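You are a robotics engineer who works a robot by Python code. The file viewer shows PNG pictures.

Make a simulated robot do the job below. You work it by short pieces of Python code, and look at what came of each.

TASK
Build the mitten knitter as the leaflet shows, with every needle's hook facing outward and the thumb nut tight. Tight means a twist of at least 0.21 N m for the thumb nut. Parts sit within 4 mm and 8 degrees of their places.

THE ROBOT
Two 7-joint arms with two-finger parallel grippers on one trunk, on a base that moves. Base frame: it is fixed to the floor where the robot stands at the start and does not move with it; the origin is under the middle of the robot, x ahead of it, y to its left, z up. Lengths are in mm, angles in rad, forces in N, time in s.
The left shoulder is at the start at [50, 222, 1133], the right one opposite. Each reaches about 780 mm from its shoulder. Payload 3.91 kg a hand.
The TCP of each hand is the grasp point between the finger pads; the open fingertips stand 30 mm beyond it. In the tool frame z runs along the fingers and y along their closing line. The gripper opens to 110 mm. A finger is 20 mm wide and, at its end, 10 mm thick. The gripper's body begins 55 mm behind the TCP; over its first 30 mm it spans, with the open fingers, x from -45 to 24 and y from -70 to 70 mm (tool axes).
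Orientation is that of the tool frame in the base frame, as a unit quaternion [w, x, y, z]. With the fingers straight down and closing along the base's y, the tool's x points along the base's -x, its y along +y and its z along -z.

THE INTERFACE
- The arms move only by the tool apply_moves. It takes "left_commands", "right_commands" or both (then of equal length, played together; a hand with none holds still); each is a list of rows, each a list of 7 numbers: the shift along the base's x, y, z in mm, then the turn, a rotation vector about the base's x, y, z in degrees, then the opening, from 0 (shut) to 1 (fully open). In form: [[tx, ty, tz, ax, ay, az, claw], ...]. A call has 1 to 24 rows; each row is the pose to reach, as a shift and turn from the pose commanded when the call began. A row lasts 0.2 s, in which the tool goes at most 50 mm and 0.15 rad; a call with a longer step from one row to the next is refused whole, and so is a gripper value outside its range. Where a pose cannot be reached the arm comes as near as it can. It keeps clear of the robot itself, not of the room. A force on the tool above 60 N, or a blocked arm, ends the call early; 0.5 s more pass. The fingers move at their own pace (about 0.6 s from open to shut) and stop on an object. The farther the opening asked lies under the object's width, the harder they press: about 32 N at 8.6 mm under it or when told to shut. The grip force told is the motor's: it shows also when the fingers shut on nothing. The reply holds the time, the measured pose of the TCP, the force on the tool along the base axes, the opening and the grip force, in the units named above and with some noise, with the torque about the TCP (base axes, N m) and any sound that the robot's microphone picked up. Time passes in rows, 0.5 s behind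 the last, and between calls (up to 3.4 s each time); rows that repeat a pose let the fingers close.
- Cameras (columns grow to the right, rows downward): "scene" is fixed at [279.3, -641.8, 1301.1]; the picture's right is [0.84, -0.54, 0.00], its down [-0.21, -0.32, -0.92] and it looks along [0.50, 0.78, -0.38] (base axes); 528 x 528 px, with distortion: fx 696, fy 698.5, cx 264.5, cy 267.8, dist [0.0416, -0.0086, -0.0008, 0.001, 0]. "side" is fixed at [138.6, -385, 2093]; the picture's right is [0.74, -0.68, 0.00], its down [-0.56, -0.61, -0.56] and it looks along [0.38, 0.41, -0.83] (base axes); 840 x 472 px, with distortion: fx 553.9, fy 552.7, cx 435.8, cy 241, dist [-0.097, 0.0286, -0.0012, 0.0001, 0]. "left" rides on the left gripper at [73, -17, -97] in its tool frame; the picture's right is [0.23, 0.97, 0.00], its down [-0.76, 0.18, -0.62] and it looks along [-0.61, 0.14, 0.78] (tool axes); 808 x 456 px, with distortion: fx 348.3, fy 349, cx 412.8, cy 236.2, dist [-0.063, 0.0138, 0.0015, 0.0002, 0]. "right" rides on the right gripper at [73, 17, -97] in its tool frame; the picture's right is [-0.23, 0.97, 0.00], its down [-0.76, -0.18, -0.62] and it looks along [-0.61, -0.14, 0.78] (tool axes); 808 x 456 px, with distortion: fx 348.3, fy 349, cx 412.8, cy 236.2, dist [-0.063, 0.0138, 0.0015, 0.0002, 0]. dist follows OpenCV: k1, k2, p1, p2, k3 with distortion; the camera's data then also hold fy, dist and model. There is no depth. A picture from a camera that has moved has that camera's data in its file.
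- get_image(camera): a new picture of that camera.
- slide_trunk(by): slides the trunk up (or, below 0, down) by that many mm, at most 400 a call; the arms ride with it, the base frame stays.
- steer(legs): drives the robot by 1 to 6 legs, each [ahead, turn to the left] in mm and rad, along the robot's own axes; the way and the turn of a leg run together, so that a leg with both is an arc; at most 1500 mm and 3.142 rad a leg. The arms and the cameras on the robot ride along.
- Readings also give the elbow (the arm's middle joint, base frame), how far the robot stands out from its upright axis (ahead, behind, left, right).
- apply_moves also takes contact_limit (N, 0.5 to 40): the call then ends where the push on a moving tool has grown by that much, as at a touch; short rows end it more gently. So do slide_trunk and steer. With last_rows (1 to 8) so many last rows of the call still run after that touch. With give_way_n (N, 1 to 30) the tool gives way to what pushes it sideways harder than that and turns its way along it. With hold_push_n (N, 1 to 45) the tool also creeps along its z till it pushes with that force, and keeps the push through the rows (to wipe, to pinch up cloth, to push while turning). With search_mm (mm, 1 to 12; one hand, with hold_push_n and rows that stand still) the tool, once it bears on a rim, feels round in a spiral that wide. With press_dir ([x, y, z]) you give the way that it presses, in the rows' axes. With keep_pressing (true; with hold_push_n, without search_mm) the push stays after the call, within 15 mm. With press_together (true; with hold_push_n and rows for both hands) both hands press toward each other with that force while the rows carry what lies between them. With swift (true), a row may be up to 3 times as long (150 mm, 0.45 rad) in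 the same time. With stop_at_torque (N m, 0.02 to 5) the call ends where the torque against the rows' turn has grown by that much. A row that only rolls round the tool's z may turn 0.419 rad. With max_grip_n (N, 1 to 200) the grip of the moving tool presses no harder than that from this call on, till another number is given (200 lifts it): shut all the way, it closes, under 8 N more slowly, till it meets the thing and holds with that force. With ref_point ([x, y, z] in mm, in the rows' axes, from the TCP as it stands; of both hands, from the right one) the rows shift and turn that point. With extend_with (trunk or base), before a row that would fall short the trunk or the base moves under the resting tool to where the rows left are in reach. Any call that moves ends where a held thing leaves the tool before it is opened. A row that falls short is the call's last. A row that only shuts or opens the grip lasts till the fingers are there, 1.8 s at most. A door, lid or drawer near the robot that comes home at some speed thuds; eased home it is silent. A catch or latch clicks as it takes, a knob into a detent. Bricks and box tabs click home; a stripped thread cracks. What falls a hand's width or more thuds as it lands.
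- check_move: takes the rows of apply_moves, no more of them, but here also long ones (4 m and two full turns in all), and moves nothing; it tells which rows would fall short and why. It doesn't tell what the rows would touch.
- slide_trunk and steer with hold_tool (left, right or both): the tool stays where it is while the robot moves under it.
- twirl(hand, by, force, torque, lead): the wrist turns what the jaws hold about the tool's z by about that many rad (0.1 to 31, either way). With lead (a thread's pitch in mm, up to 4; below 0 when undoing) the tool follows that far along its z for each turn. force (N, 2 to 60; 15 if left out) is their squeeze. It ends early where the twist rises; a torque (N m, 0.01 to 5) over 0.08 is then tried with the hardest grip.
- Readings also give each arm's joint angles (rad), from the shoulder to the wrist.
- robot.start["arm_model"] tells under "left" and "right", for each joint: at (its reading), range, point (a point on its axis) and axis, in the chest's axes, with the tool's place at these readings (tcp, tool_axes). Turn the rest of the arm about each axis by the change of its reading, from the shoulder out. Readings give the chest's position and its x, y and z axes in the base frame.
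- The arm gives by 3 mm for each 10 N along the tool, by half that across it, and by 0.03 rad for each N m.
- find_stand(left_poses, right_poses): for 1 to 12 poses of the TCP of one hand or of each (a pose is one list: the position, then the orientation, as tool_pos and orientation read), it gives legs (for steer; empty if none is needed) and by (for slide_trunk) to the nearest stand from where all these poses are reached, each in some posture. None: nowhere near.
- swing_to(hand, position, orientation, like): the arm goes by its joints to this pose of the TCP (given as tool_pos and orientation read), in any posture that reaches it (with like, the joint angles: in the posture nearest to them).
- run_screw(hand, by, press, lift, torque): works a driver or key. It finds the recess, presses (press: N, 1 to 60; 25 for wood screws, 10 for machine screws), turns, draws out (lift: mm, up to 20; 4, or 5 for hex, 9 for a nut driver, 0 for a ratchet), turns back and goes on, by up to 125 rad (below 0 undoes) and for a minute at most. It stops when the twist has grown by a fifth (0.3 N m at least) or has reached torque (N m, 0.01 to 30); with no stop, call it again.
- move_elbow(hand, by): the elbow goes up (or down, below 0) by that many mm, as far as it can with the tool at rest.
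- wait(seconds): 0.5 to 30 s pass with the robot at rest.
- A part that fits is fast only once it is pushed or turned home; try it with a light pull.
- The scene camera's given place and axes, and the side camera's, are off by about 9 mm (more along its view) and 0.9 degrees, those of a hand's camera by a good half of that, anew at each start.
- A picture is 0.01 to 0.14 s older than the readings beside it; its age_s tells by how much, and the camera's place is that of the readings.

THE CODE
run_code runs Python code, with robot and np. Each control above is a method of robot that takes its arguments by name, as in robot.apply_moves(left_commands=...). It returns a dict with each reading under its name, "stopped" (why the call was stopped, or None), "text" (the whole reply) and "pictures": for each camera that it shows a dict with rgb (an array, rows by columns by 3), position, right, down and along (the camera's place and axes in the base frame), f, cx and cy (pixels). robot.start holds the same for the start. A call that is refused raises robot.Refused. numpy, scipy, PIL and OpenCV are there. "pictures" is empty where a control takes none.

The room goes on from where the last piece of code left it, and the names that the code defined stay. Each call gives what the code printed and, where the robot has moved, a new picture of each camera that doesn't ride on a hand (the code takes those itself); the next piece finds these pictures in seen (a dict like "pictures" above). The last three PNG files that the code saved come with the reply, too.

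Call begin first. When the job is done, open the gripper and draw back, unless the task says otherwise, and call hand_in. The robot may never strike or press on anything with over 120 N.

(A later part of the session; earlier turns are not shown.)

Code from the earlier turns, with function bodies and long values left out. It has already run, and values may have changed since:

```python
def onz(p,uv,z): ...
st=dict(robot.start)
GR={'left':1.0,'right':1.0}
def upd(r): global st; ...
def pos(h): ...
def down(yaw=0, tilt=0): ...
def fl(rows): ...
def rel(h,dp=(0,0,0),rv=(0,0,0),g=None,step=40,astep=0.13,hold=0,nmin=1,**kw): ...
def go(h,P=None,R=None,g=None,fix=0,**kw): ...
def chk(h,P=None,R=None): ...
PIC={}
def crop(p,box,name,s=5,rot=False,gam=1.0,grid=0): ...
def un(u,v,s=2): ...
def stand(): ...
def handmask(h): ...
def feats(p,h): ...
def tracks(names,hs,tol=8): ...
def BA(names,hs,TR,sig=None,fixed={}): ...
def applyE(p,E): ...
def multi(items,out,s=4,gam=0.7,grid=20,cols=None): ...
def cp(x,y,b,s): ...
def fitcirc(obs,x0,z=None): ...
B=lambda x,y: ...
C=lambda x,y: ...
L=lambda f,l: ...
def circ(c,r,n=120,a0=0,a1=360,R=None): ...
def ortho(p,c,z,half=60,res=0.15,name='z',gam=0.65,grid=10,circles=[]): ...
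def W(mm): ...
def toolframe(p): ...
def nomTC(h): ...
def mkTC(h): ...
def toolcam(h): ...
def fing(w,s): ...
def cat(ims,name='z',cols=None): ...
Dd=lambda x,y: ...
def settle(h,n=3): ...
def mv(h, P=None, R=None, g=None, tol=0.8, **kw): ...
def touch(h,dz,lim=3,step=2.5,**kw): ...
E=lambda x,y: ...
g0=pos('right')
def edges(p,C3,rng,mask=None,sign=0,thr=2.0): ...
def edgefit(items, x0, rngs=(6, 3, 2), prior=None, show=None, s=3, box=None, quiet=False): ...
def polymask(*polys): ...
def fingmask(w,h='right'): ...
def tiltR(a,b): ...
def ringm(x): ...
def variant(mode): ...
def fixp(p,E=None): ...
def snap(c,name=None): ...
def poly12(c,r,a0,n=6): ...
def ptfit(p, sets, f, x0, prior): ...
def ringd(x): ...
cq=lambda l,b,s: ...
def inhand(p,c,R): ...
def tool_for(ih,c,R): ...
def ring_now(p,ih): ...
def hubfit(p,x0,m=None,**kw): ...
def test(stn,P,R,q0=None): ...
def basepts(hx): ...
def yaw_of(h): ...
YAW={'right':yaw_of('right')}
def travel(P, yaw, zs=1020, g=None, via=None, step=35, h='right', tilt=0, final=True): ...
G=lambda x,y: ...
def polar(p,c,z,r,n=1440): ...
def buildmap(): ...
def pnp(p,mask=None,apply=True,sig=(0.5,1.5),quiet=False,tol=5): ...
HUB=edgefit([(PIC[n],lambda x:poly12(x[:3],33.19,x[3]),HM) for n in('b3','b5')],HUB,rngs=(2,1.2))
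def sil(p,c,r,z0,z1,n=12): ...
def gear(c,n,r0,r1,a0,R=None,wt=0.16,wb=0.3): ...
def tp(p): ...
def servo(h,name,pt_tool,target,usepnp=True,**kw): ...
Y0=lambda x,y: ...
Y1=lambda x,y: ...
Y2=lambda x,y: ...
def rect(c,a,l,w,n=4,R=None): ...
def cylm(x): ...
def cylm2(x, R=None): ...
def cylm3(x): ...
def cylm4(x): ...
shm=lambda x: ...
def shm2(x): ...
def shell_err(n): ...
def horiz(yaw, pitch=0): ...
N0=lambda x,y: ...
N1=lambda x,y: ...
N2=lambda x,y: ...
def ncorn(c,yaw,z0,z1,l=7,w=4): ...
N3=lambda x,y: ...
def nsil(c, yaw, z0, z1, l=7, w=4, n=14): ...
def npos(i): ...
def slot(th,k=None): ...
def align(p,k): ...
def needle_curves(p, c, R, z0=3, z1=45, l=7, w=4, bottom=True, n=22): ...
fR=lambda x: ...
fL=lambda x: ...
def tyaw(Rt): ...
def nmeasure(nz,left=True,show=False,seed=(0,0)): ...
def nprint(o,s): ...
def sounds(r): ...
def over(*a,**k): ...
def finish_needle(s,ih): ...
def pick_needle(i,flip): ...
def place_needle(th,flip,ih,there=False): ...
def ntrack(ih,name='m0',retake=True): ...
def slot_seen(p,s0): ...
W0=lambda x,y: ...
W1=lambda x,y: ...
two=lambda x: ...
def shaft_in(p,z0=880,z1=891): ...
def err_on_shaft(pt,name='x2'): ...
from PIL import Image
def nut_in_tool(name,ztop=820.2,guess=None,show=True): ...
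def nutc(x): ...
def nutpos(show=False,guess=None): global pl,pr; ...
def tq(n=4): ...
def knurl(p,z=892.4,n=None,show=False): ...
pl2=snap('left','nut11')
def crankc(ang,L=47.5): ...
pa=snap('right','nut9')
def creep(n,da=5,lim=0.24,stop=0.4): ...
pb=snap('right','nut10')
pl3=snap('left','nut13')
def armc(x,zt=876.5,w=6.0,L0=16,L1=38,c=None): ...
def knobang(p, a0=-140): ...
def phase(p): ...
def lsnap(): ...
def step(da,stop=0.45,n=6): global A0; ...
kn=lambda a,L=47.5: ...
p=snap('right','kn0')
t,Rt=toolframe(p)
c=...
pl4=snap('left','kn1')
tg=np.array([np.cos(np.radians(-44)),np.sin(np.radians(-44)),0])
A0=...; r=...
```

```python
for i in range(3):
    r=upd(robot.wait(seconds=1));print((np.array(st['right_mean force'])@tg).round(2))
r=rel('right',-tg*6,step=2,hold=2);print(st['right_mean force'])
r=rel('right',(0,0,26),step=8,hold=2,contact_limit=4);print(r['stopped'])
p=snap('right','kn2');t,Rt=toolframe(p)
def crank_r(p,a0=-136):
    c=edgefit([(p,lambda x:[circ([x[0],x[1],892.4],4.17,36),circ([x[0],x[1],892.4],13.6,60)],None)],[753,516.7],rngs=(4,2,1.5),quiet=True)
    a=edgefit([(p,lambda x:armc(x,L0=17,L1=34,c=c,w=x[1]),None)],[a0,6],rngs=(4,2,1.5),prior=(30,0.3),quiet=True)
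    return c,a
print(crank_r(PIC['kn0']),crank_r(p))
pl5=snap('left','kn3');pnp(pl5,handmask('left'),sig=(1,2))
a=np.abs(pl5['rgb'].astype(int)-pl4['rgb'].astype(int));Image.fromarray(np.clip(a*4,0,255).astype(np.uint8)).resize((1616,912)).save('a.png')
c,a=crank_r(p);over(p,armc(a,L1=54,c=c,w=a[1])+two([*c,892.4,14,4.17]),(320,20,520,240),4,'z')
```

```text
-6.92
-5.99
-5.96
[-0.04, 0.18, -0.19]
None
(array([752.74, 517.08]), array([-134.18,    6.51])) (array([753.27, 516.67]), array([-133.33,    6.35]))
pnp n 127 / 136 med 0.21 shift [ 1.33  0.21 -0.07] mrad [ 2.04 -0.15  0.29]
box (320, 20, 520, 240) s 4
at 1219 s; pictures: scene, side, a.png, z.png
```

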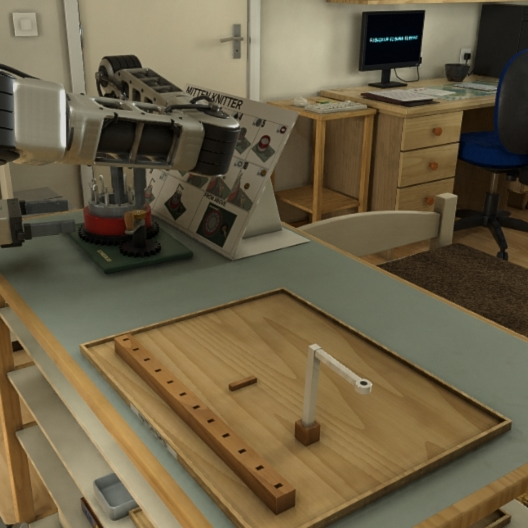

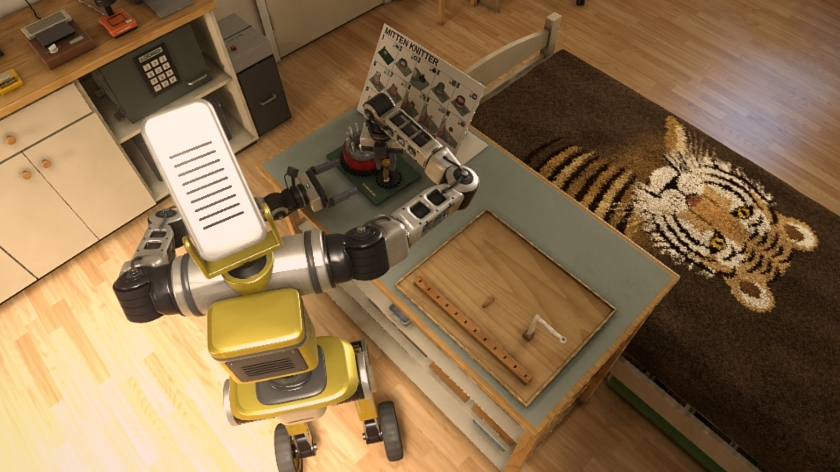

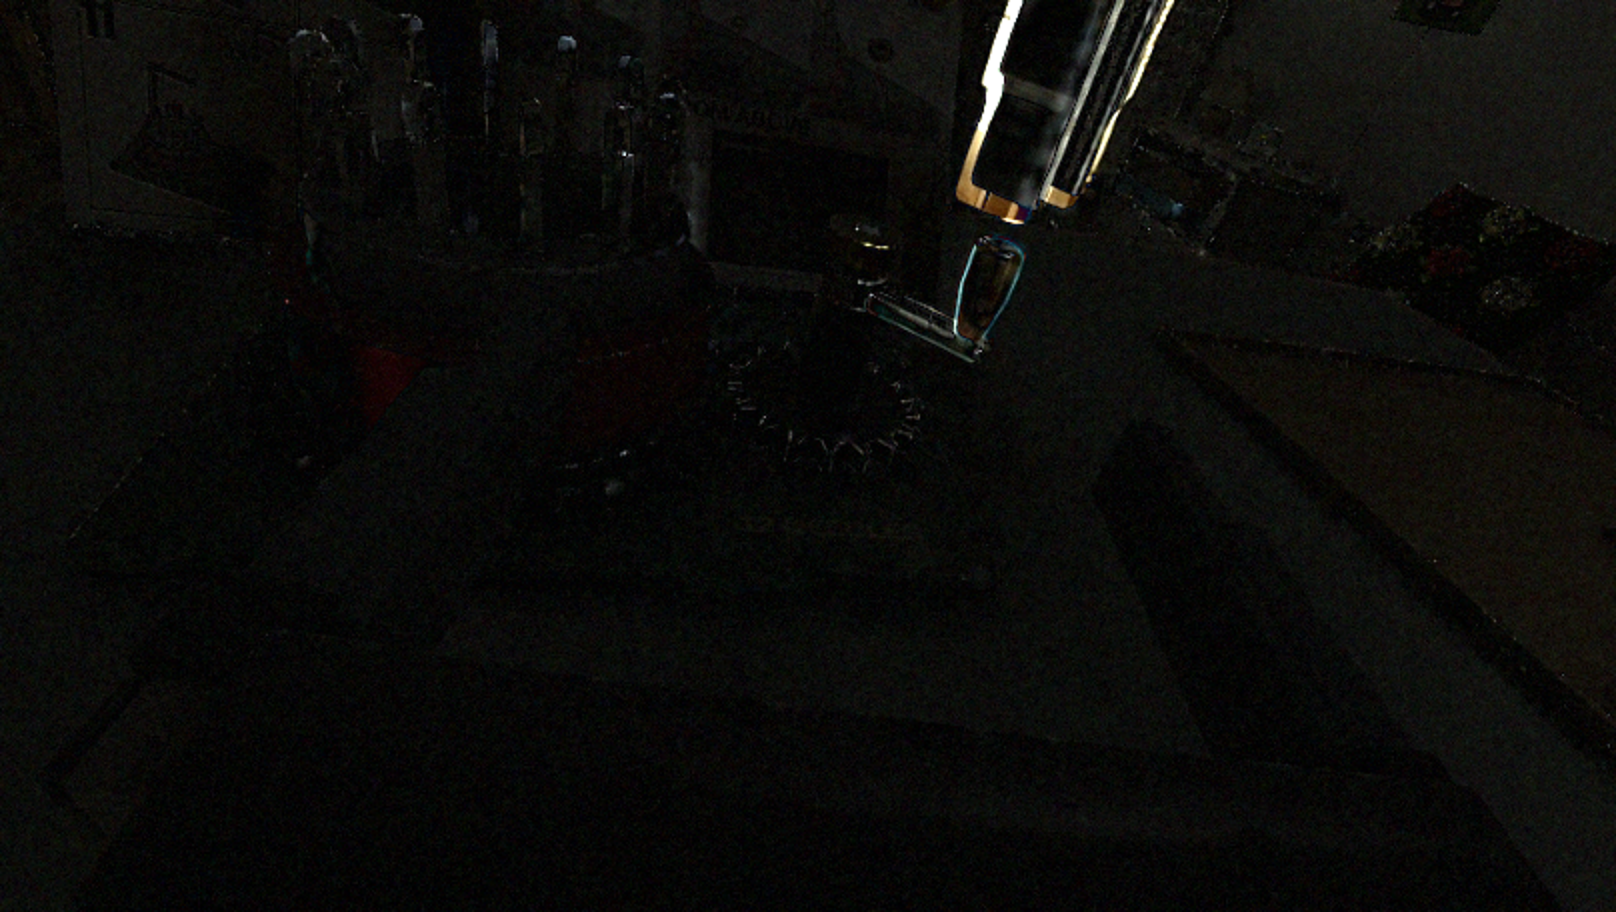

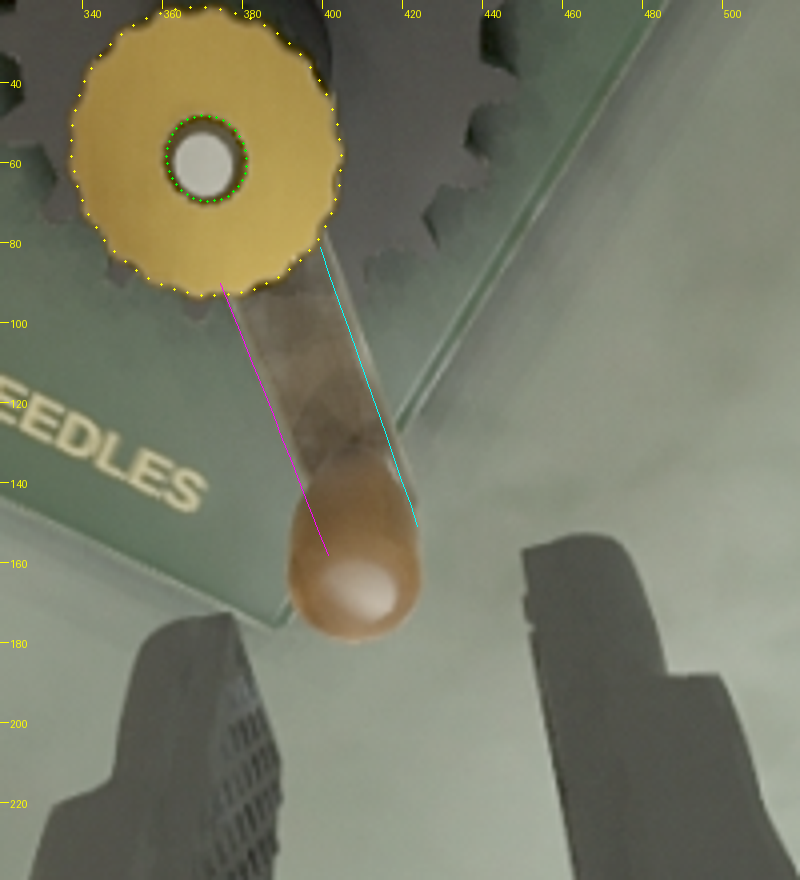

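```python
def centre_on_nut(yaw,z=912.8,ztop=892.3):
    for i in range(3):
        p=snap('right','nut12');t,Rt=toolframe(p)
        c=edgefit([(p,lambda x:[circ([x[0],x[1],ztop],4.17,36),circ([x[0],x[1],ztop],13.6,30,yaw+130,yaw+230)],None)],[752.9,516.8],rngs=(4,2,1.5),quiet=True)
        d=np.r_[c,z]-t;rv=(down(yaw)*Rt.inv()).as_rotvec();print('off',d,np.linalg.norm(rv).round(4))
        assert np.linalg.norm(d[:2])<4
        if np.linalg.norm(d[:2])<0.5 and abs(d[2])<1 and np.linalg.norm(rv)<0.006:break
        r=rel('right',d,rv,step=6,hold=3,contact_limit=4);assert not r['stopped']
r=travel([752.9,516.8,935],-235,zs=950,g=W(37))
centre_on_nut(-235)
r=rel('right',g=0,hold=6,max_grip_n=40);print(st['right_gripper_width'],tq())
LOG=[]
def step(da,stop=0.6,n=6,nt=5):
    r=upd(robot.apply_moves(right_commands=fl([[0,0,0,0,0,a,0] for a in list(np.linspace(da/n,da,n))]),stop_at_torque=stop));sounds(r)
    s=r['stopped'];T0=st['right_torque'][2];upd(robot.wait(seconds=1));T,F=tq(nt)
    ph=phase(snap('right','nutR'));ka=knobang(lsnap(),-138)[0][0]+5.8
    print(s and s[:18],'yaw',round(yaw_of('right'),1),'T0',T0,'T',T[2].round(3),'F',F,'w',st['right_gripper_width'],'crank',ka.round(1),'phase',ph.round(1))
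    LOG.append((yaw_of('right'),da,T0,T[2],ph,st['right_gripper_width'],ka))
    if np.linalg.norm(F)>3: rel('right',F*np.array([.1,.1,.2]),hold=1)
    return r,T0,T[2]
print('phase',phase(snap('right','nutR')))
for i in range(18):
    r,_,_=step(10)
    if r['stopped']:break
```

```text
off [ -1.71  -0.2  -22.71] 0.0038
off [ 1.54  0.04 -0.28] 0.0083
off [-0.11 -0.43 -0.51] 0.0061
26.1 (array([-0.  ,  0.03, -0.02]), array([ 0.25,  3.66, -0.15]))
phase -5.330262580083416
None yaw 135.1 T0 -0.25 T -0.042 F [-0.48  3.32 -0.09] w 26.4 crank -130.4 phase -5.2
None yaw 145.3 T0 -0.29 T -0.04 F [-1.87  1.68  0.26] w 26.4 crank -130.9 phase 4.1
None yaw 155.2 T0 -0.24 T -0.036 F [-2.44  1.51 -0.35] w 26.4 crank -130.4 phase 2.1
None yaw 165.5 T0 -0.22 T -0.028 F [-1.47  2.27  0.06] w 26.4 crank -129.7 phase 2.6
None yaw 175.3 T0 -0.22 T -0.024 F [-2.74  1.76  0.05] w 26.4 crank -129.6 phase 4.1
None yaw -174.8 T0 -0.17 T -0.032 F [ 0.04 -0.24  0.11] w 26.4 crank -129.7 phase 3.4
None yaw -164.8 T0 -0.12 T -0.028 F [0.75 0.19 1.96] w 26.2 crank -130.2 phase 4.3
None yaw -154.9 T0 -0.18 T -0.032 F [0.59 0.36 2.46] w 26.2 crank -129.9 phase 4.8
None yaw -144.8 T0 -0.15 T -0.03 F [ 0.11 -0.11 -0.24] w 26.2 crank -129.3 phase 5.0
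None yaw -135.0 T0 -0.12 T -0.02 F [ 0.08 -0.1  -0.15] w 26.2 crank -129.3 phase 5.4
None yaw -124.7 T0 -0.15 T -0.032 F [ 0.8  -0.21  2.7 ] w 26.2 crank -129.6 phase 5.4
None yaw -114.7 T0 -0.12 T -0.012 F [0.28 0.3  2.63] w 26.2 crank -129.6 phase 5.4
None yaw -104.9 T0 -0.11 T -0.028 F [-0.25  0.12 -0.03] w 26.2 crank -129.1 phase 5.6
None yaw -94.9 T0 -0.08 T -0.034 F [ 2.63 -1.1   2.41] w 26.2 crank -129.4 phase 5.7
None yaw -84.7 T0 -0.08 T -0.028 F [ 0.24 -3.33  2.23] w 26.2 crank -130.3 phase 6.2
None yaw -74.7 T0 -0.05 T -0.002 F [-0.01  0.48 -0.07] w 26.2 crank -128.8 phase 6.7
None yaw -64.8 T0 -0.04 T -0.02 F [0.22 0.38 0.  ] w 26.2 crank -128.9 phase 6.9
None yaw -54.7 T0 -0.03 T -0.022 F [ 2.11 -2.02  0.02] w 26.1 crank -128.5 phase 6.9
at 1325 s; pictures: scene, side
```

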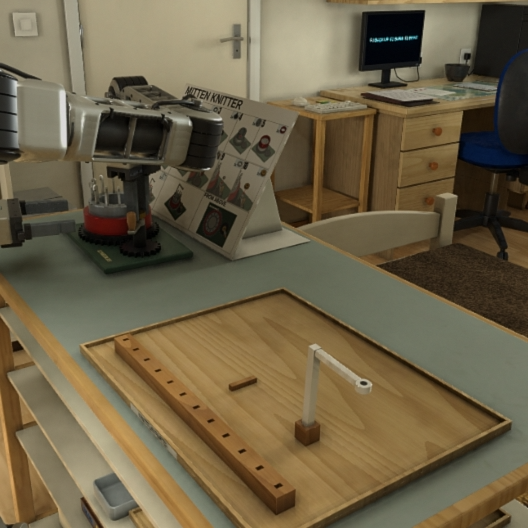

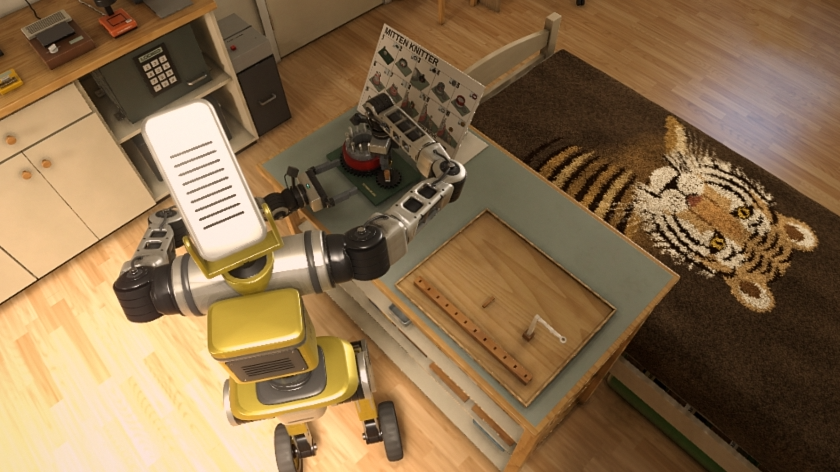

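```python
r=rel('right',g=W(37),hold=3)
r=rel('right',(0,0,36),step=8,hold=1,contact_limit=5);print(r['stopped'])
YAW['right']=yaw_of('right')
r=travel([*kn(-129,45.5),949],-129,zs=949,g=W(28))
p=snap('right','kn4');t,Rt=toolframe(p)
def crank_r(p,a0=-132,zt=892.6):
    c=edgefit([(p,lambda x:[circ([x[0],x[1],zt],4.17,36),circ([x[0],x[1],zt],13.6,60)],None)],[753,516.7],rngs=(4,2,1.5),quiet=True)
    def f(x):
        k=c+x[1]*np.array([np.cos(np.radians(x[0])),np.sin(np.radians(x[0]))]);az=np.degrees(np.arctan2(*(k-p['position'][:2])[::-1]))
        return [circ([*k,903],x[2],40,az-100,az+100)]
    a=edgefit([(p,f,None)],[a0,45.3,7.7],rngs=(8,4,2,1.5),prior=(30,2,0.2),quiet=True)
    return c,a,f
for k in('kn0','kn2','kn4'):print(crank_r(PIC[k],-135 if k!='kn4' else -130)[:2])
c,a,f=crank_r(p,-130);over(p,armc(a,L1=54,c=c,w=6.3)+two([*c,892.6,14,4.17])+f(a),(320,20,520,240),4,'z')
```

```text
None
(array([752.77, 517.1 ]), array([-136.37,   46.07,    7.68]))
(array([753.31, 516.68]), array([-134.96,   47.  ,    5.91]))
(array([753.5 , 516.92]), array([-129.92,   46.79,    6.04]))
box (320, 20, 520, 240) s 4
at 1332 s; pictures: scene, side, z.png
```

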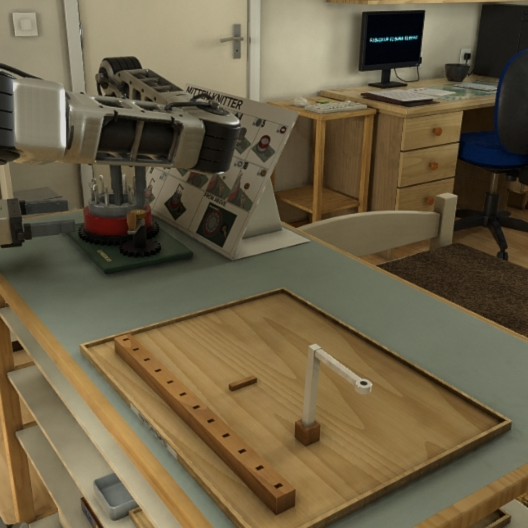

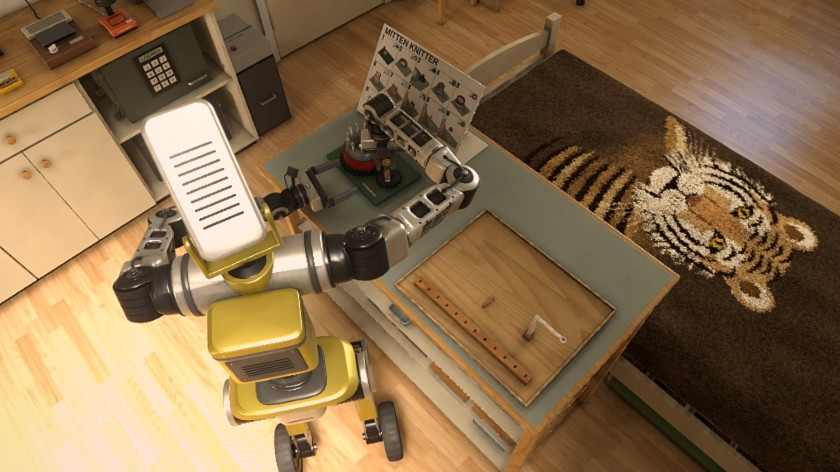

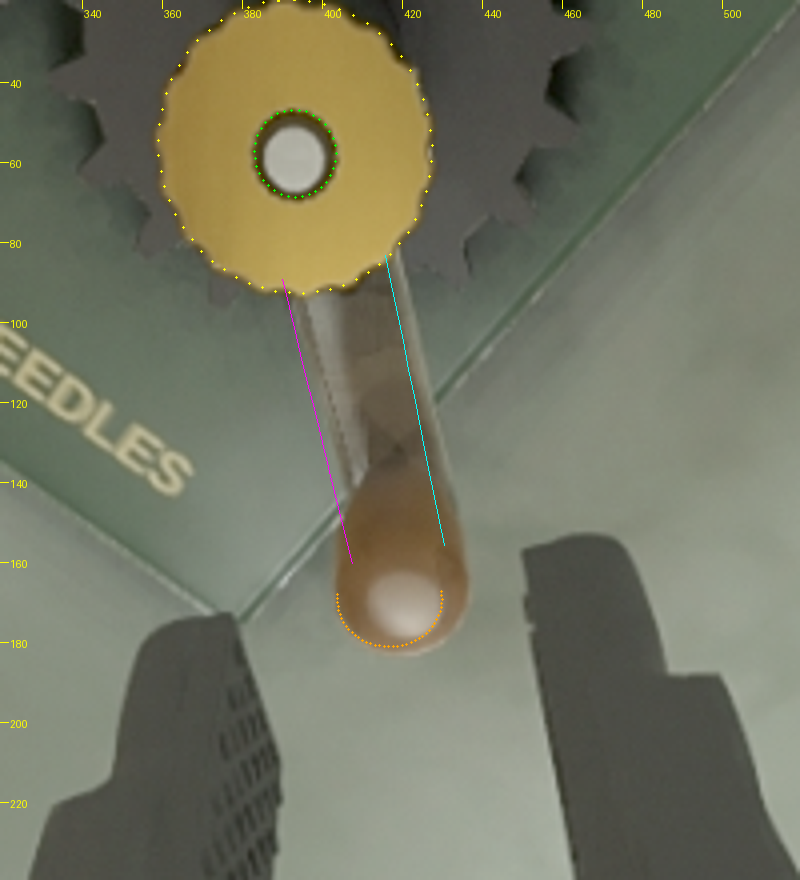

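```python
tg=np.array([np.cos(np.radians(-37)),np.sin(np.radians(-37)),0])
r=rel('right',np.r_[kn(-128,46)-t[:2],0]+tg*3,hold=1)
r=touch('right',-24,lim=3,step=4);print(r['stopped'],pos('right'))
assert not r['stopped']
a0=knobang(lsnap(),-134)[0][0];print(a0);A0=a0
for i in range(9):
    r=upd(robot.apply_moves(right_commands=fl([[*(tg*a),0,0,0,GR['right']] for a in (0.4,0.8,1.2)]),contact_limit=3));F0=np.array(st['right_wrist_force'])
    s=r['stopped'];A0=knobang(lsnap(),A0)[0][0]
    print(s and s[:20],pos('right'),'F0',(F0@tg).round(2),'crank moved',(A0-a0).round(1))
    if s or A0-a0>2.6:break
r=rel('right',-tg*3,step=2,hold=2)
r=rel('right',(0,0,25),step=8,hold=2,contact_limit=4);print(r['stopped'])
p=snap('right','kn5');c,a,f=crank_r(p,-124);print(c,a);over(p,armc([-125],L1=54,c=c,w=6.3)+two([*c,892.6,14,4.17])+f([-125,46,7.7]),(320,20,520,240),4,'z')
print(knobang(lsnap(),A0)[0][0])
```

```text
None [725.9 477.9 926.9]
-125.61307886400188
None [726.4 477.6 926.9] F0 0.34 crank moved 0.2
None [727.5 476.3 926.5] F0 0.14 crank moved 1.7
None [729.1 475.8 925.9] F0 0.56 crank moved 2.4
None [730.  474.3 926.5] F0 -0.8 crank moved 0.8
None [731.4 474.8 926.1] F0 -1.22 crank moved 4.4
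None
[752.66 517.12] [-125.46   44.52    7.67]
box (320, 20, 520, 240) s 4
-111.72749867838462
at 1341 s; pictures: scene, side, z.png
```

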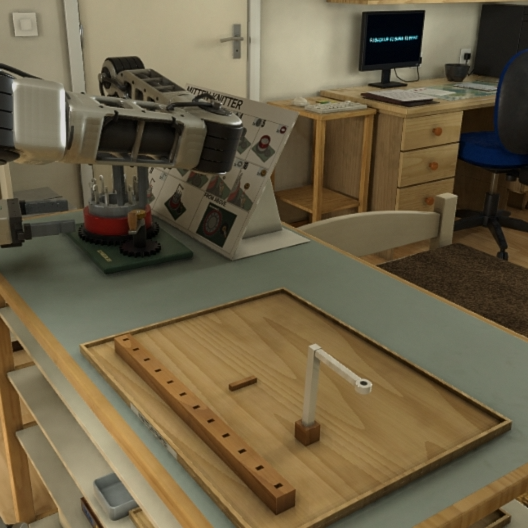

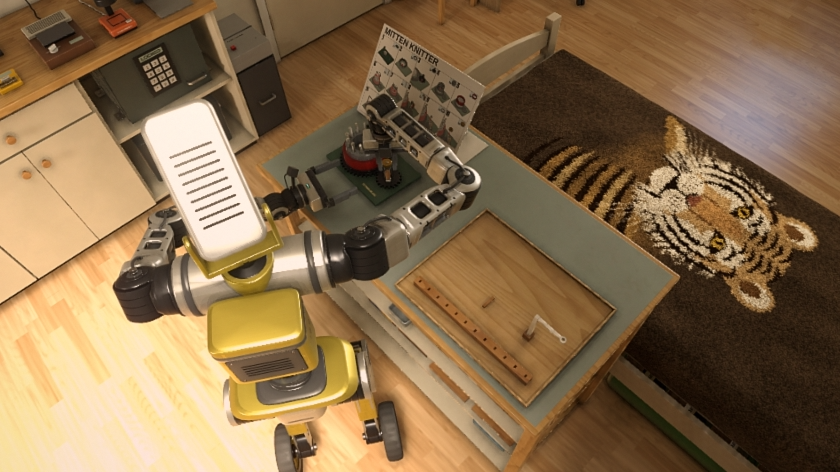

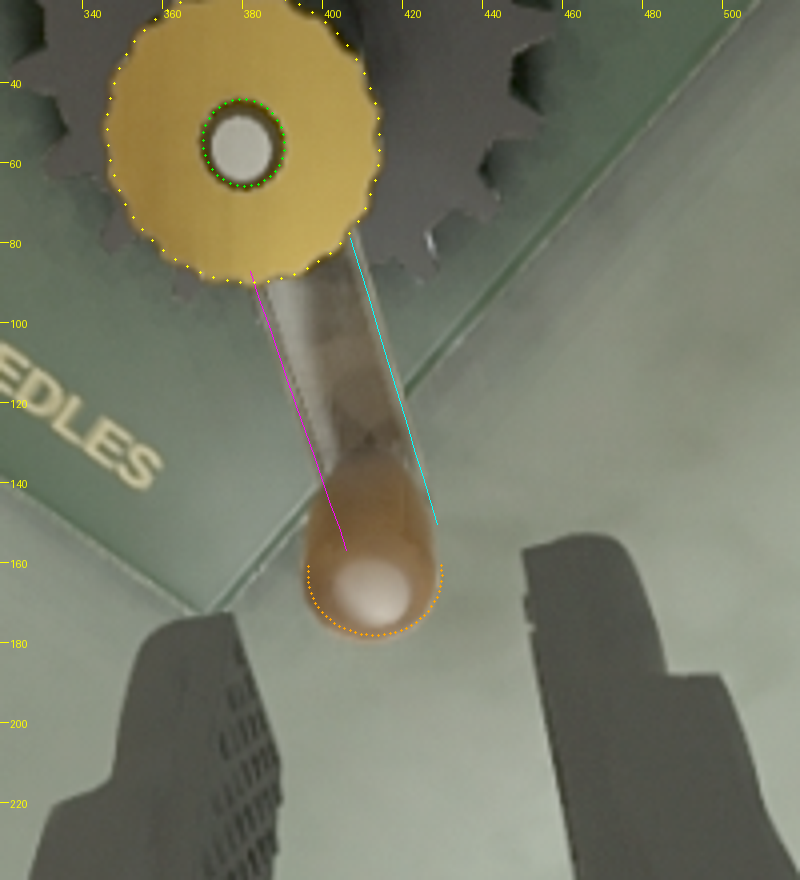

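```python
r=travel([752.9,516.8,935],45,zs=950,g=W(37))
centre_on_nut(45,ztop=892.7)
r=rel('right',g=0,hold=6,max_grip_n=40);print(st['right_gripper_width'],tq())
print('phase',phase(snap('right','nutR')))
LOG=[]
def step(da,stop=0.45,n=6,nt=5,w=1):
    r=upd(robot.apply_moves(right_commands=fl([[0,0,0,0,0,a,0] for a in list(np.linspace(da/n,da,n))]),stop_at_torque=stop));sounds(r)
    s=r['stopped'];T0=st['right_torque'][2];r2=upd(robot.wait(seconds=w));sounds(r2);T,F=tq(nt)
    ph=phase(snap('right','nutR'))
    print(s and s[:18],'yaw',round(yaw_of('right'),1),'T0',T0,'T',T[2].round(3),'F',F,'w',st['right_gripper_width'],'phase',ph.round(1))
    LOG.append((yaw_of('right'),da,T0,T[2],ph,st['right_gripper_width']))
    if np.linalg.norm(F)>3: rel('right',F*np.array([.1,.1,.2]),hold=1)
    return r,T0,T[2]
for i in range(4):
    r,_,_=step(-36,0.4,n=6,nt=8)
    if r['stopped']:break
```

```text
off [  0.82   1.1  -21.6 ] 0.0029
off [-0.82  0.51 -0.13] 0.0054
off [-0.28 -0.2   0.39] 0.0061
27.0 (array([-0.01, -0.  , -0.02]), array([-0.03,  0.42, -0.22]))
phase 6.805217575553983
None yaw 9.3 T0 0.09 T 0.034 F [ 1.91 -1.26  0.11] w 27.0 phase 7.6
None yaw -26.7 T0 0.02 T 0.005 F [-1.24 -0.61 -2.3 ] w 27.0 phase 6.3
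None yaw -62.8 T0 0.02 T -0.002 F [-2.   -2.25 -0.02] w 26.1 phase -2.1
None yaw -98.5 T0 0.15 T 0.08 F [-1.86 -2.05  0.17] w 24.9 phase 6.0
at 1383 s; pictures: scene, side
```

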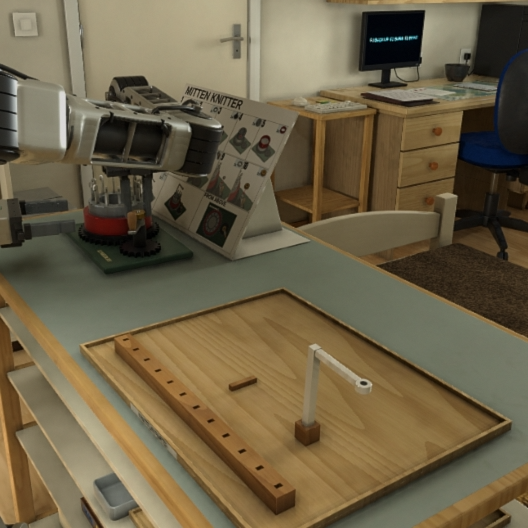

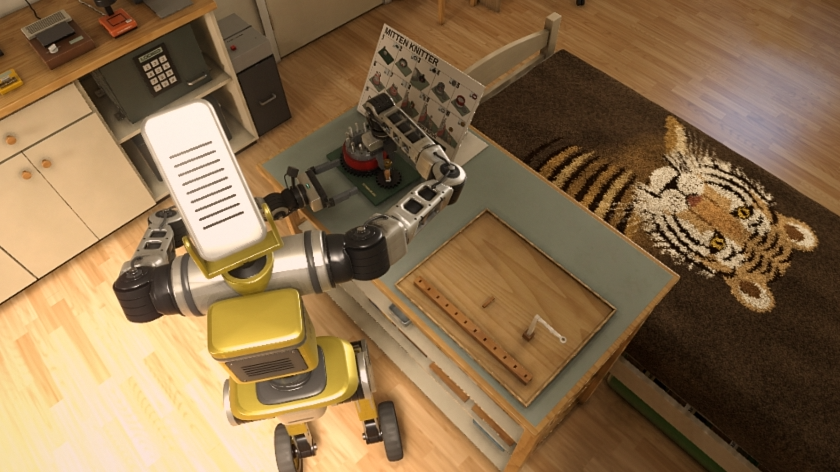

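```python
for i in range(8):
    r,T0,T=step(-10,0.42,n=6,nt=8)
    if r['stopped'] or T>0.15:break
```

```text
None yaw -108.5 T0 0.26 T 0.091 F [-0.57  0.09 -0.56] w 24.9 phase 5.8
None yaw -118.5 T0 0.22 T 0.097 F [-0.33 -3.82  0.01] w 25.1 phase 6.5
None yaw -128.6 T0 0.3 T 0.095 F [-0.06 -0.62  0.21] w 25.1 phase 6.6
None yaw -138.4 T0 0.27 T 0.102 F [-0.53 -0.1   0.09] w 25.1 phase 7.0
None yaw -148.6 T0 0.33 T 0.107 F [-0.2  -0.35 -0.03] w 25.1 phase 6.5
None yaw -158.6 T0 0.43 T 0.109 F [-0.44 -0.35  0.03] w 25.1 phase 6.7
None yaw -168.5 T0 0.39 T 0.139 F [ 1.61  2.6  -2.1 ] w 25.1 phase 4.8
None yaw -178.4 T0 0.47 T 0.126 F [-2.95  0.73 -0.45] w 25.1 phase 6.0
at 1443 s; pictures: scene, side
```

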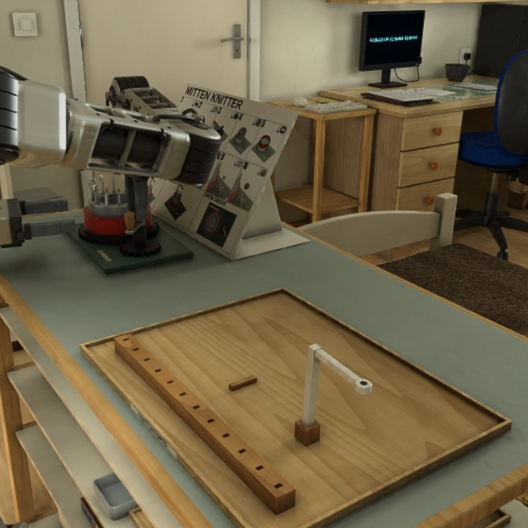

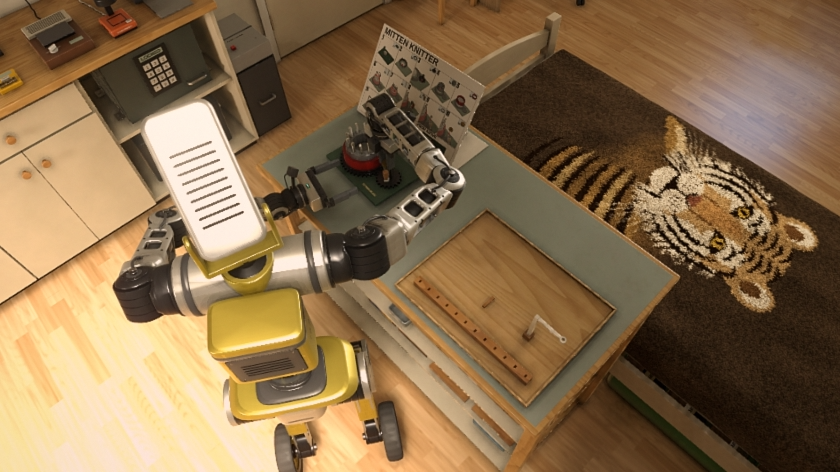

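```python
for i in range(2):
    r,T0,T=step(-5,0.40,n=6,nt=6)
    if r['stopped']:break
r=rel('right',g=W(37),hold=3)
r=rel('right',(0,0,36),step=8,hold=1,contact_limit=5);print(r['stopped'])
YAW['right']=-188
r=travel([*kn(-132,45.5),949],-132,zs=949,g=W(28))
p=snap('right','kn6');c,a,f=crank_r(p,-131,zt=892.1);print(c,a);over(p,armc([-132],L1=54,c=c,w=6.3)+two([*c,892.1,14,4.17])+f([-132,46,7.7]),(320,20,520,240),4,'z')
pl6=snap('left','kn7');Image.fromarray(pl6['rgb']).crop((100,0,560,300)).resize((1610,1050),Image.BICUBIC).save('a.png')
```

```text
None yaw 176.6 T0 0.22 T 0.137 F [0.39 0.28 2.62] w 25.1 phase 6.6
stopped in row 6 ( yaw 173.6 T0 0.07 T 0.022 F [-0.01  0.25  0.12] w 25.2 phase 6.5
None
[752.71 516.88] [-133.46   45.73    7.63]
box (320, 20, 520, 240) s 4
at 1462 s; pictures: scene, side, z.png, a.png
```

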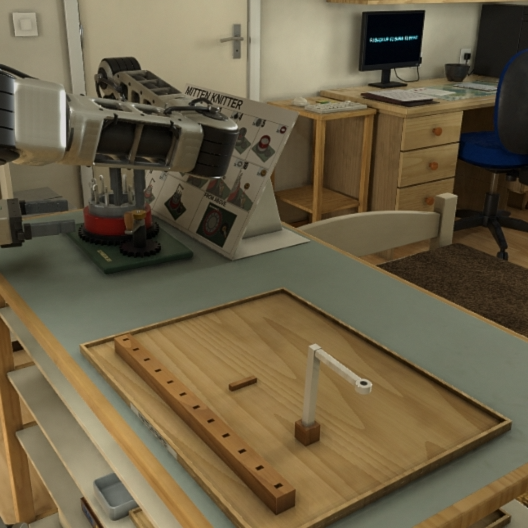

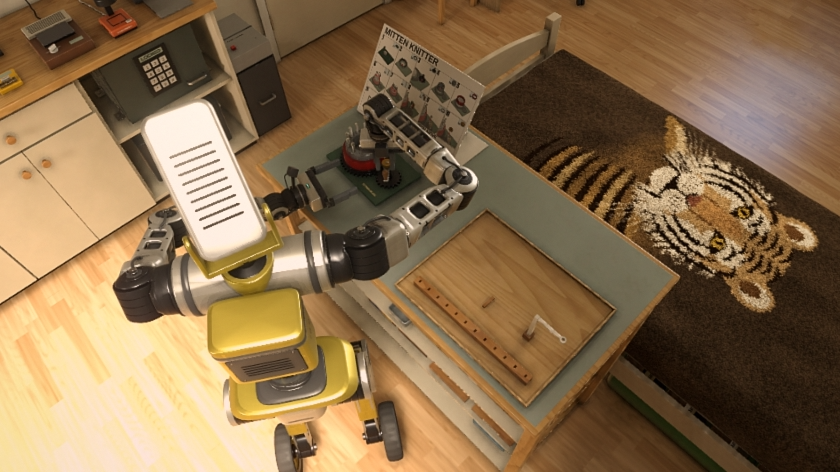

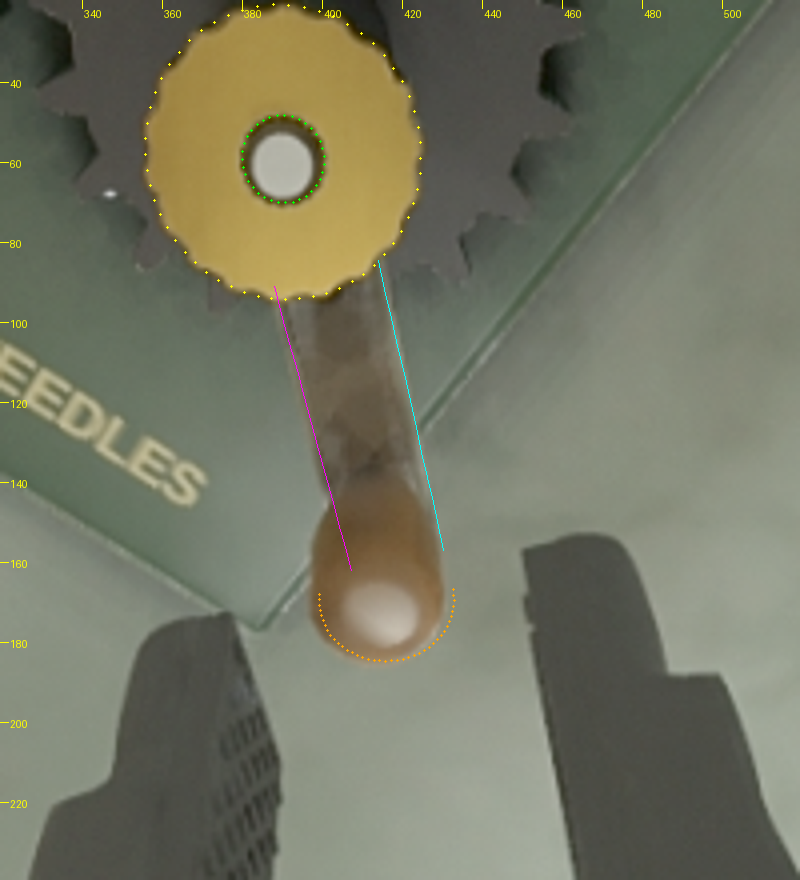

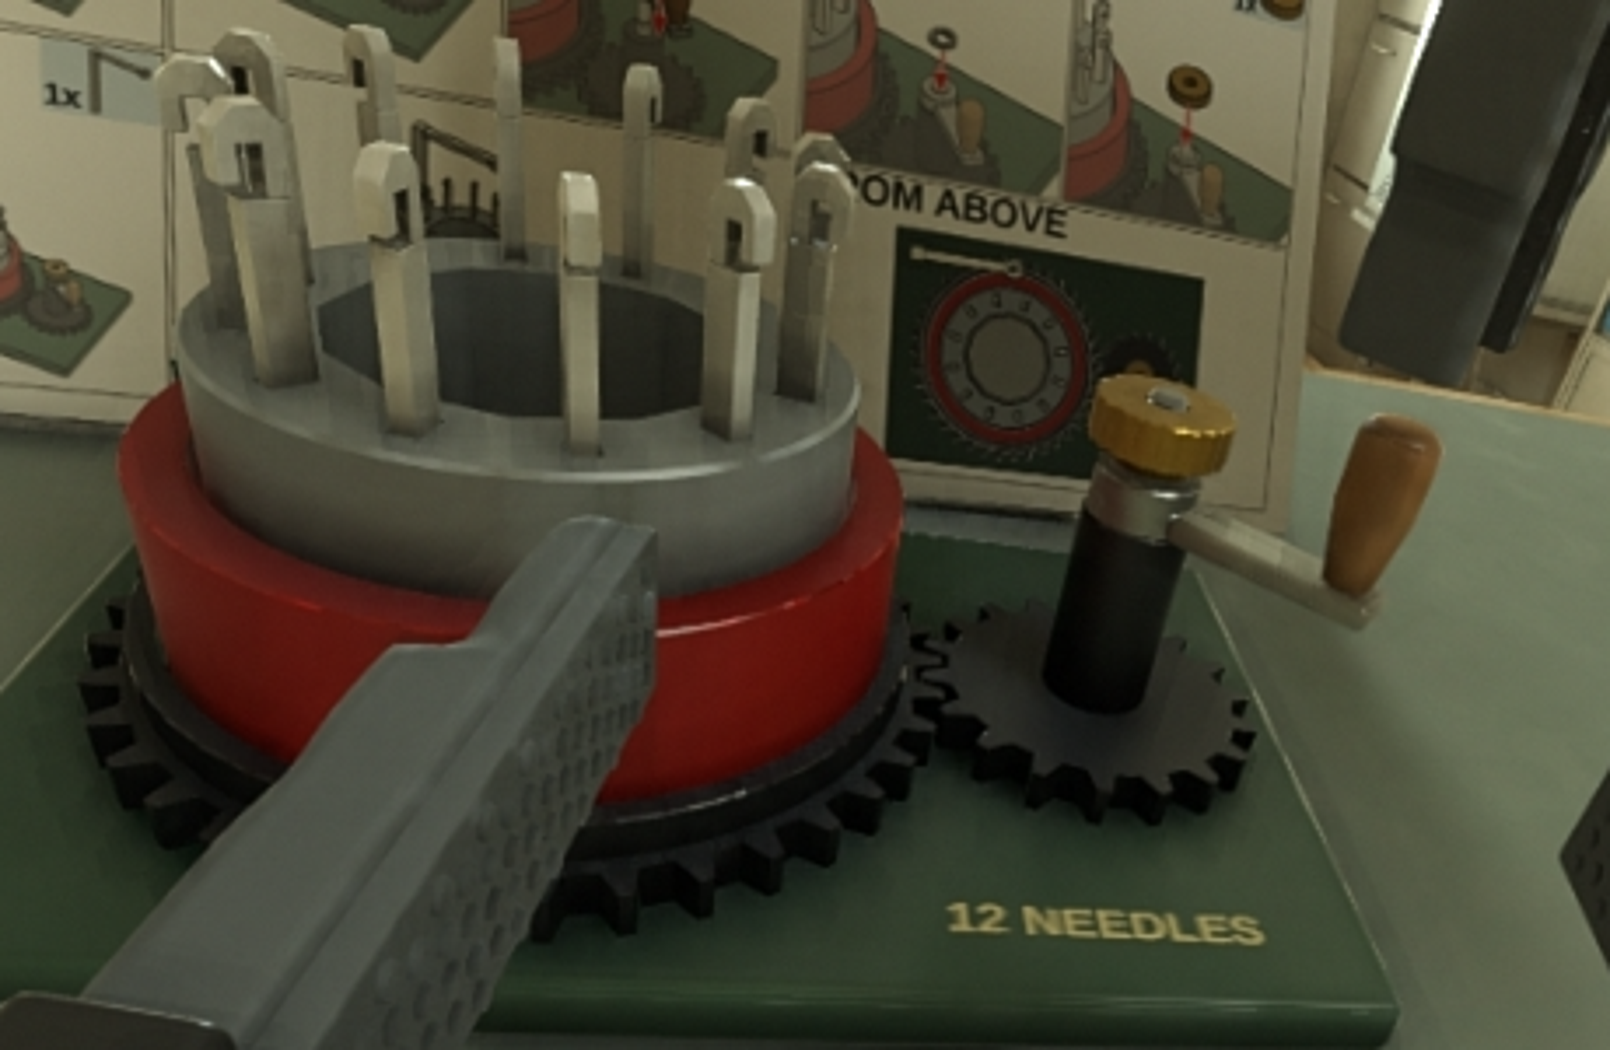

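```python
def absphase(p,z=892.1):
    a,im,c=knurl(p,z);g=im[:,:720,0]-im[:,:720,2];g=g/np.median(g[:10],axis=0)
    s=np.clip(g[18:38],0,1.2).mean(0);zz=((s-s.mean())*np.exp(1j*np.radians(18*a[:720]))).sum();return np.degrees(np.angle(zz))/18,abs(zz)
print(absphase(PIC['kn6']))
r=upd(robot.wait(seconds=30));sounds(r)
p=snap('right','kn8');print(absphase(p),crank_r(p,-133,zt=892.1)[1])
print(basepts(HUB),stand())
```

```text
(np.float64(-9.294927904338827), np.float64(41.7096132224305))
(np.float64(-9.351482517682857), np.float64(40.88879686500211)) [-133.45   45.74    7.63]
(array([752.79, 516.7 ,   0.  ]), array([828.74, 705.76,   0.  ])) (216.4, 229.5, np.float64(60.356035241893835), 1153.8)
at 1492 s; pictures: scene, side
```

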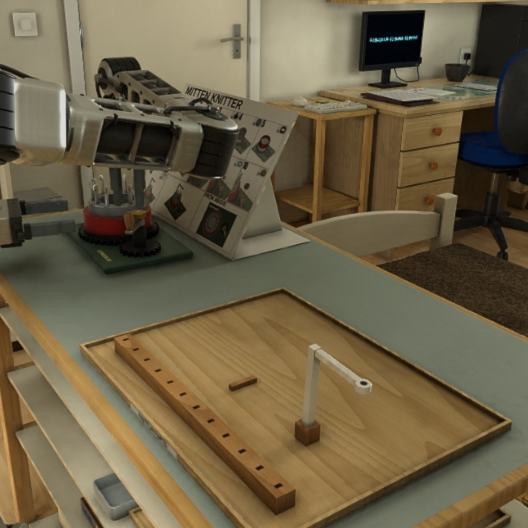

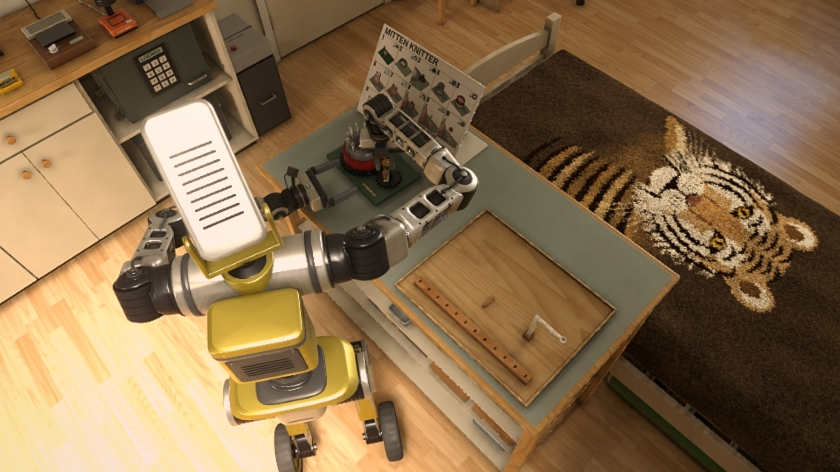

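```python
ps=seen['side']
for uv in[(0,305),(120,220),(262,138),(290,125),(232,150)]:
    print(uv,onz(ps,np.array(uv,float),0))
for stn in[(214,390,60,1150),(214,410,60,1150),(214,390,60,1200)]:
    print(stn)
    for P in([688,-116,935],[688,-116,1090],[828.8,705.8,950],[828.8,705.8,1090],[780,330,1090]):
        for yaw in(-90,):
            q,er=test(stn,P,down(yaw),list(st['right_joint angles']));print('  ',P,yaw,round(er,1),q.round(2))
print(r['text'])
```

```text
(0, 305) [-572.84 1701.28    0.  ]
(120, 220) [  49.01 1761.88    0.  ]
(262, 138) [ 854.46 1744.55    0.  ]
(290, 125) [1017.79 1722.74    0.  ]
(232, 150) [ 691.92 1779.93    0.  ]
(214, 390, 60, 1150)
   [688, -116, 935] -90 0.0 [ 0.99  2.49 -2.17  1.18 -0.63  1.01 -2.27]
   [688, -116, 1090] -90 21.7 [ 1.4   2.49 -1.18  0.84 -1.65  1.93 -2.15]
   [828.8, 705.8, 950] -90 0.0 [ 1.32  0.63 -0.96  0.83 -2.04  1.75 -0.43]
   [828.8, 705.8, 1090] -90 0.0 [ 1.68  0.57 -1.15  0.66 -1.91  1.93 -0.48]
   [780, 330, 1090] -90 0.0 [ 1.34  1.95 -0.98  1.91 -1.36  1.9  -0.51]
(214, 410, 60, 1150)
   [688, -116, 935] -90 0.0 [ 1.1   2.49 -2.15  1.06 -0.73  1.1  -2.28]
   [688, -116, 1090] -90 10.9 [ 1.43  2.49 -1.13  0.81 -1.73  1.93 -2.2 ]
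   [828.8, 705.8, 950] -90 0.0 [ 1.26  0.7  -0.93  0.95 -2.02  1.78 -0.4 ]
   [828.8, 705.8, 1090] -90 0.0 [ 1.68  0.68 -1.23  0.81 -1.8   1.93 -0.42]
   [780, 330, 1090] -90 0.0 [ 1.36  2.01 -1.    1.9  -1.35  1.9  -0.57]
(214, 390, 60, 1200)
   [688, -116, 935] -90 0.0 [ 1.2   2.49 -2.19  1.15 -0.85  1.   -2.18]
   [688, -116, 1090] -90 0.0 [ 0.61  2.49 -2.2   1.14 -0.19  1.15 -2.51]
   [828.8, 705.8, 950] -90 0.0 [ 1.23  0.61 -0.98  0.79 -2.04  1.65 -0.44]
   [828.8, 705.8, 1090] -90 0.0 [ 1.5   0.6  -0.97  0.77 -2.03  1.91 -0.45]
   [780, 330, 1090] -90 0.0 [ 1.32  2.01 -1.14  1.97 -1.39  1.71 -0.53]
time_s: 1491.6
left_tool_pos: [609.0, 555.3, 895.5]
left_orientation: [0.075, 0.705, -0.074, 0.701]
left_wrist_force: [-0.7, 0.7, -0.2]
left_mean force: [0.02, -0.01, -0.04]
left_torque: [0.01, 0.05, -0.02]
left_gripper_width: 110.0
left_gripper_force: 0.0
left_joint angles: [1.1, 0.131, -1.782, 1.225, -2.059, -0.389, 0.103]
left_elbow: [160.4, 622.5, 1015.1]
right_tool_pos: [723.6, 483.2, 949.1]
right_orientation: [0.002, 0.914, 0.405, 0.0]
right_wrist_force: [-0.9, -0.2, 0.2]
right_mean force: [-0.03, -0.03, 0.01]
right_torque: [0.03, 0.0, -0.03]
right_gripper_width: 28.3
right_gripper_force: 0.0
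right_joint angles: [1.15, 0.951, -1.03, 1.623, -1.806, 1.772, 0.801]
right_elbow: [721.5, 199.4, 1084.0]
trunk travel left (down, up): [-395.0, 88.0]
robot x, y, heading: [219.6, 228.6, 1.055]
stands out: [567.0, 293.0, 309.0, 526.0]
chest position: [216.4, 229.5, 1153.8]
chest axes: [[0.4946, 0.8691, 0.0], [-0.8691, 0.4946, 0.0], [0.0, 0.0, 1.0]]
at 1492 s; pictures: none, as the robot has not moved
```

```python
r=travel([688,-100,1010],-90,zs=1015,g=W(45),via=[(760,250)])
print(r['stopped'],pos('right'))
g0=snap('right','g0')
Image.fromarray(g0['rgb']).resize((1616,912),Image.BICUBIC).save('a.png')
r=travel([688,-135,1010],-180,zs=1010)
g1=snap('right','g1')
Image.fromarray(g1['rgb']).resize((1616,912),Image.BICUBIC).save('b.png')
cat([crop(seen['scene'],(280,325,390,455),None,7,gam=0.8)],'z')
```

```text
TRAVEL refused: right hand would fall short: row 15, 16, 17 (row 15: joint 2, 6 at its end (1 is at the shoulder); short by 33.0 mm and 0.035 rad; another posture of the arm reaches the last pose; with extend_with the robot looks for a place from which the rows are in reach)
Traceback (most recent call last):
  File "code144", line 1, in <module>
    r=travel([688,-100,1010],-90,zs=1015,g=W(45),via=[(760,250)])
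  File "code41", line 22, in travel
    if not t.startswith('every'):print('TRAVEL refused:',t[:400]);raise RuntimeError('reach')
                                                                  ^^^^^^^^^^^^^^^^^^^^^^^^^^^
RuntimeError: reach
at 1493 s; pictures: scene, side
```

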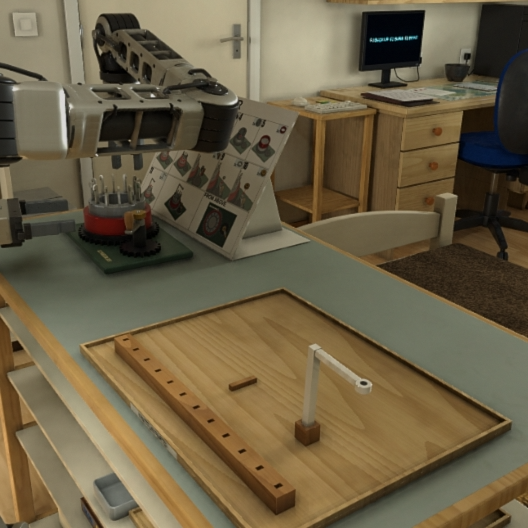

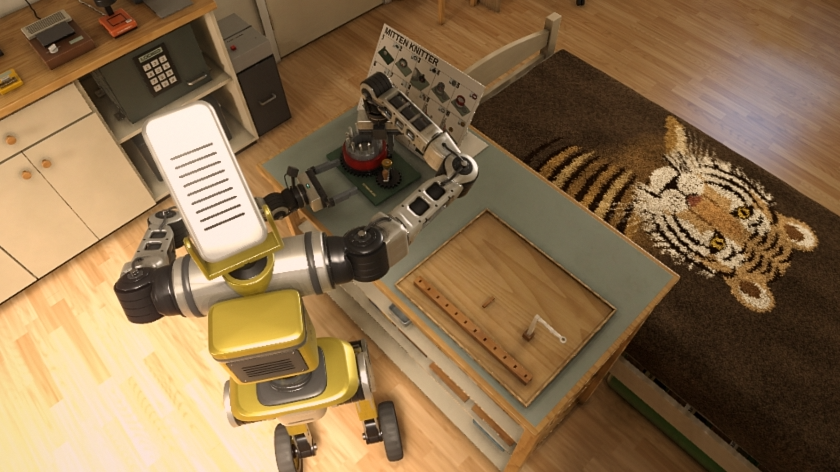

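```python
print(chk('left',[520,585,930],horiz(-12)))
r=go('left',[520,585,930],horiz(-12),step=25,hold=1);print(r['stopped'],pos('left'))
r=upd(robot.slide_trunk(by=50));print(r['stopped'],stand(),pos('right'))
r=rel('right',(0,0,-45),step=20,hold=1)
r=travel([688,-100,1010],-90,zs=1020,g=W(45),via=[(800,300),(820,50),(780,-80)])
print(r['stopped'],pos('right'))
g0=snap('right','g0')
Image.fromarray(g0['rgb']).resize((1616,912),Image.BICUBIC).save('a.png')
r=travel([688,-135,1010],-180,zs=1010)
g1=snap('right','g1')
Image.fromarray(g1['rgb']).resize((1616,912),Image.BICUBIC).save('b.png')
cat([crop(seen['scene'],(280,325,390,455),None,7,gam=0.8)],'z')
```

```text
every row is in reach
None [521.  585.6 929. ]
None (216.5, 228.7, np.float64(60.356035241893835), 1198.7) [ 723.7  482.  1064.5]
None [ 688.3 -100.8 1010.3]
at 1507 s; pictures: scene, side, a.png, b.png, z.png
```

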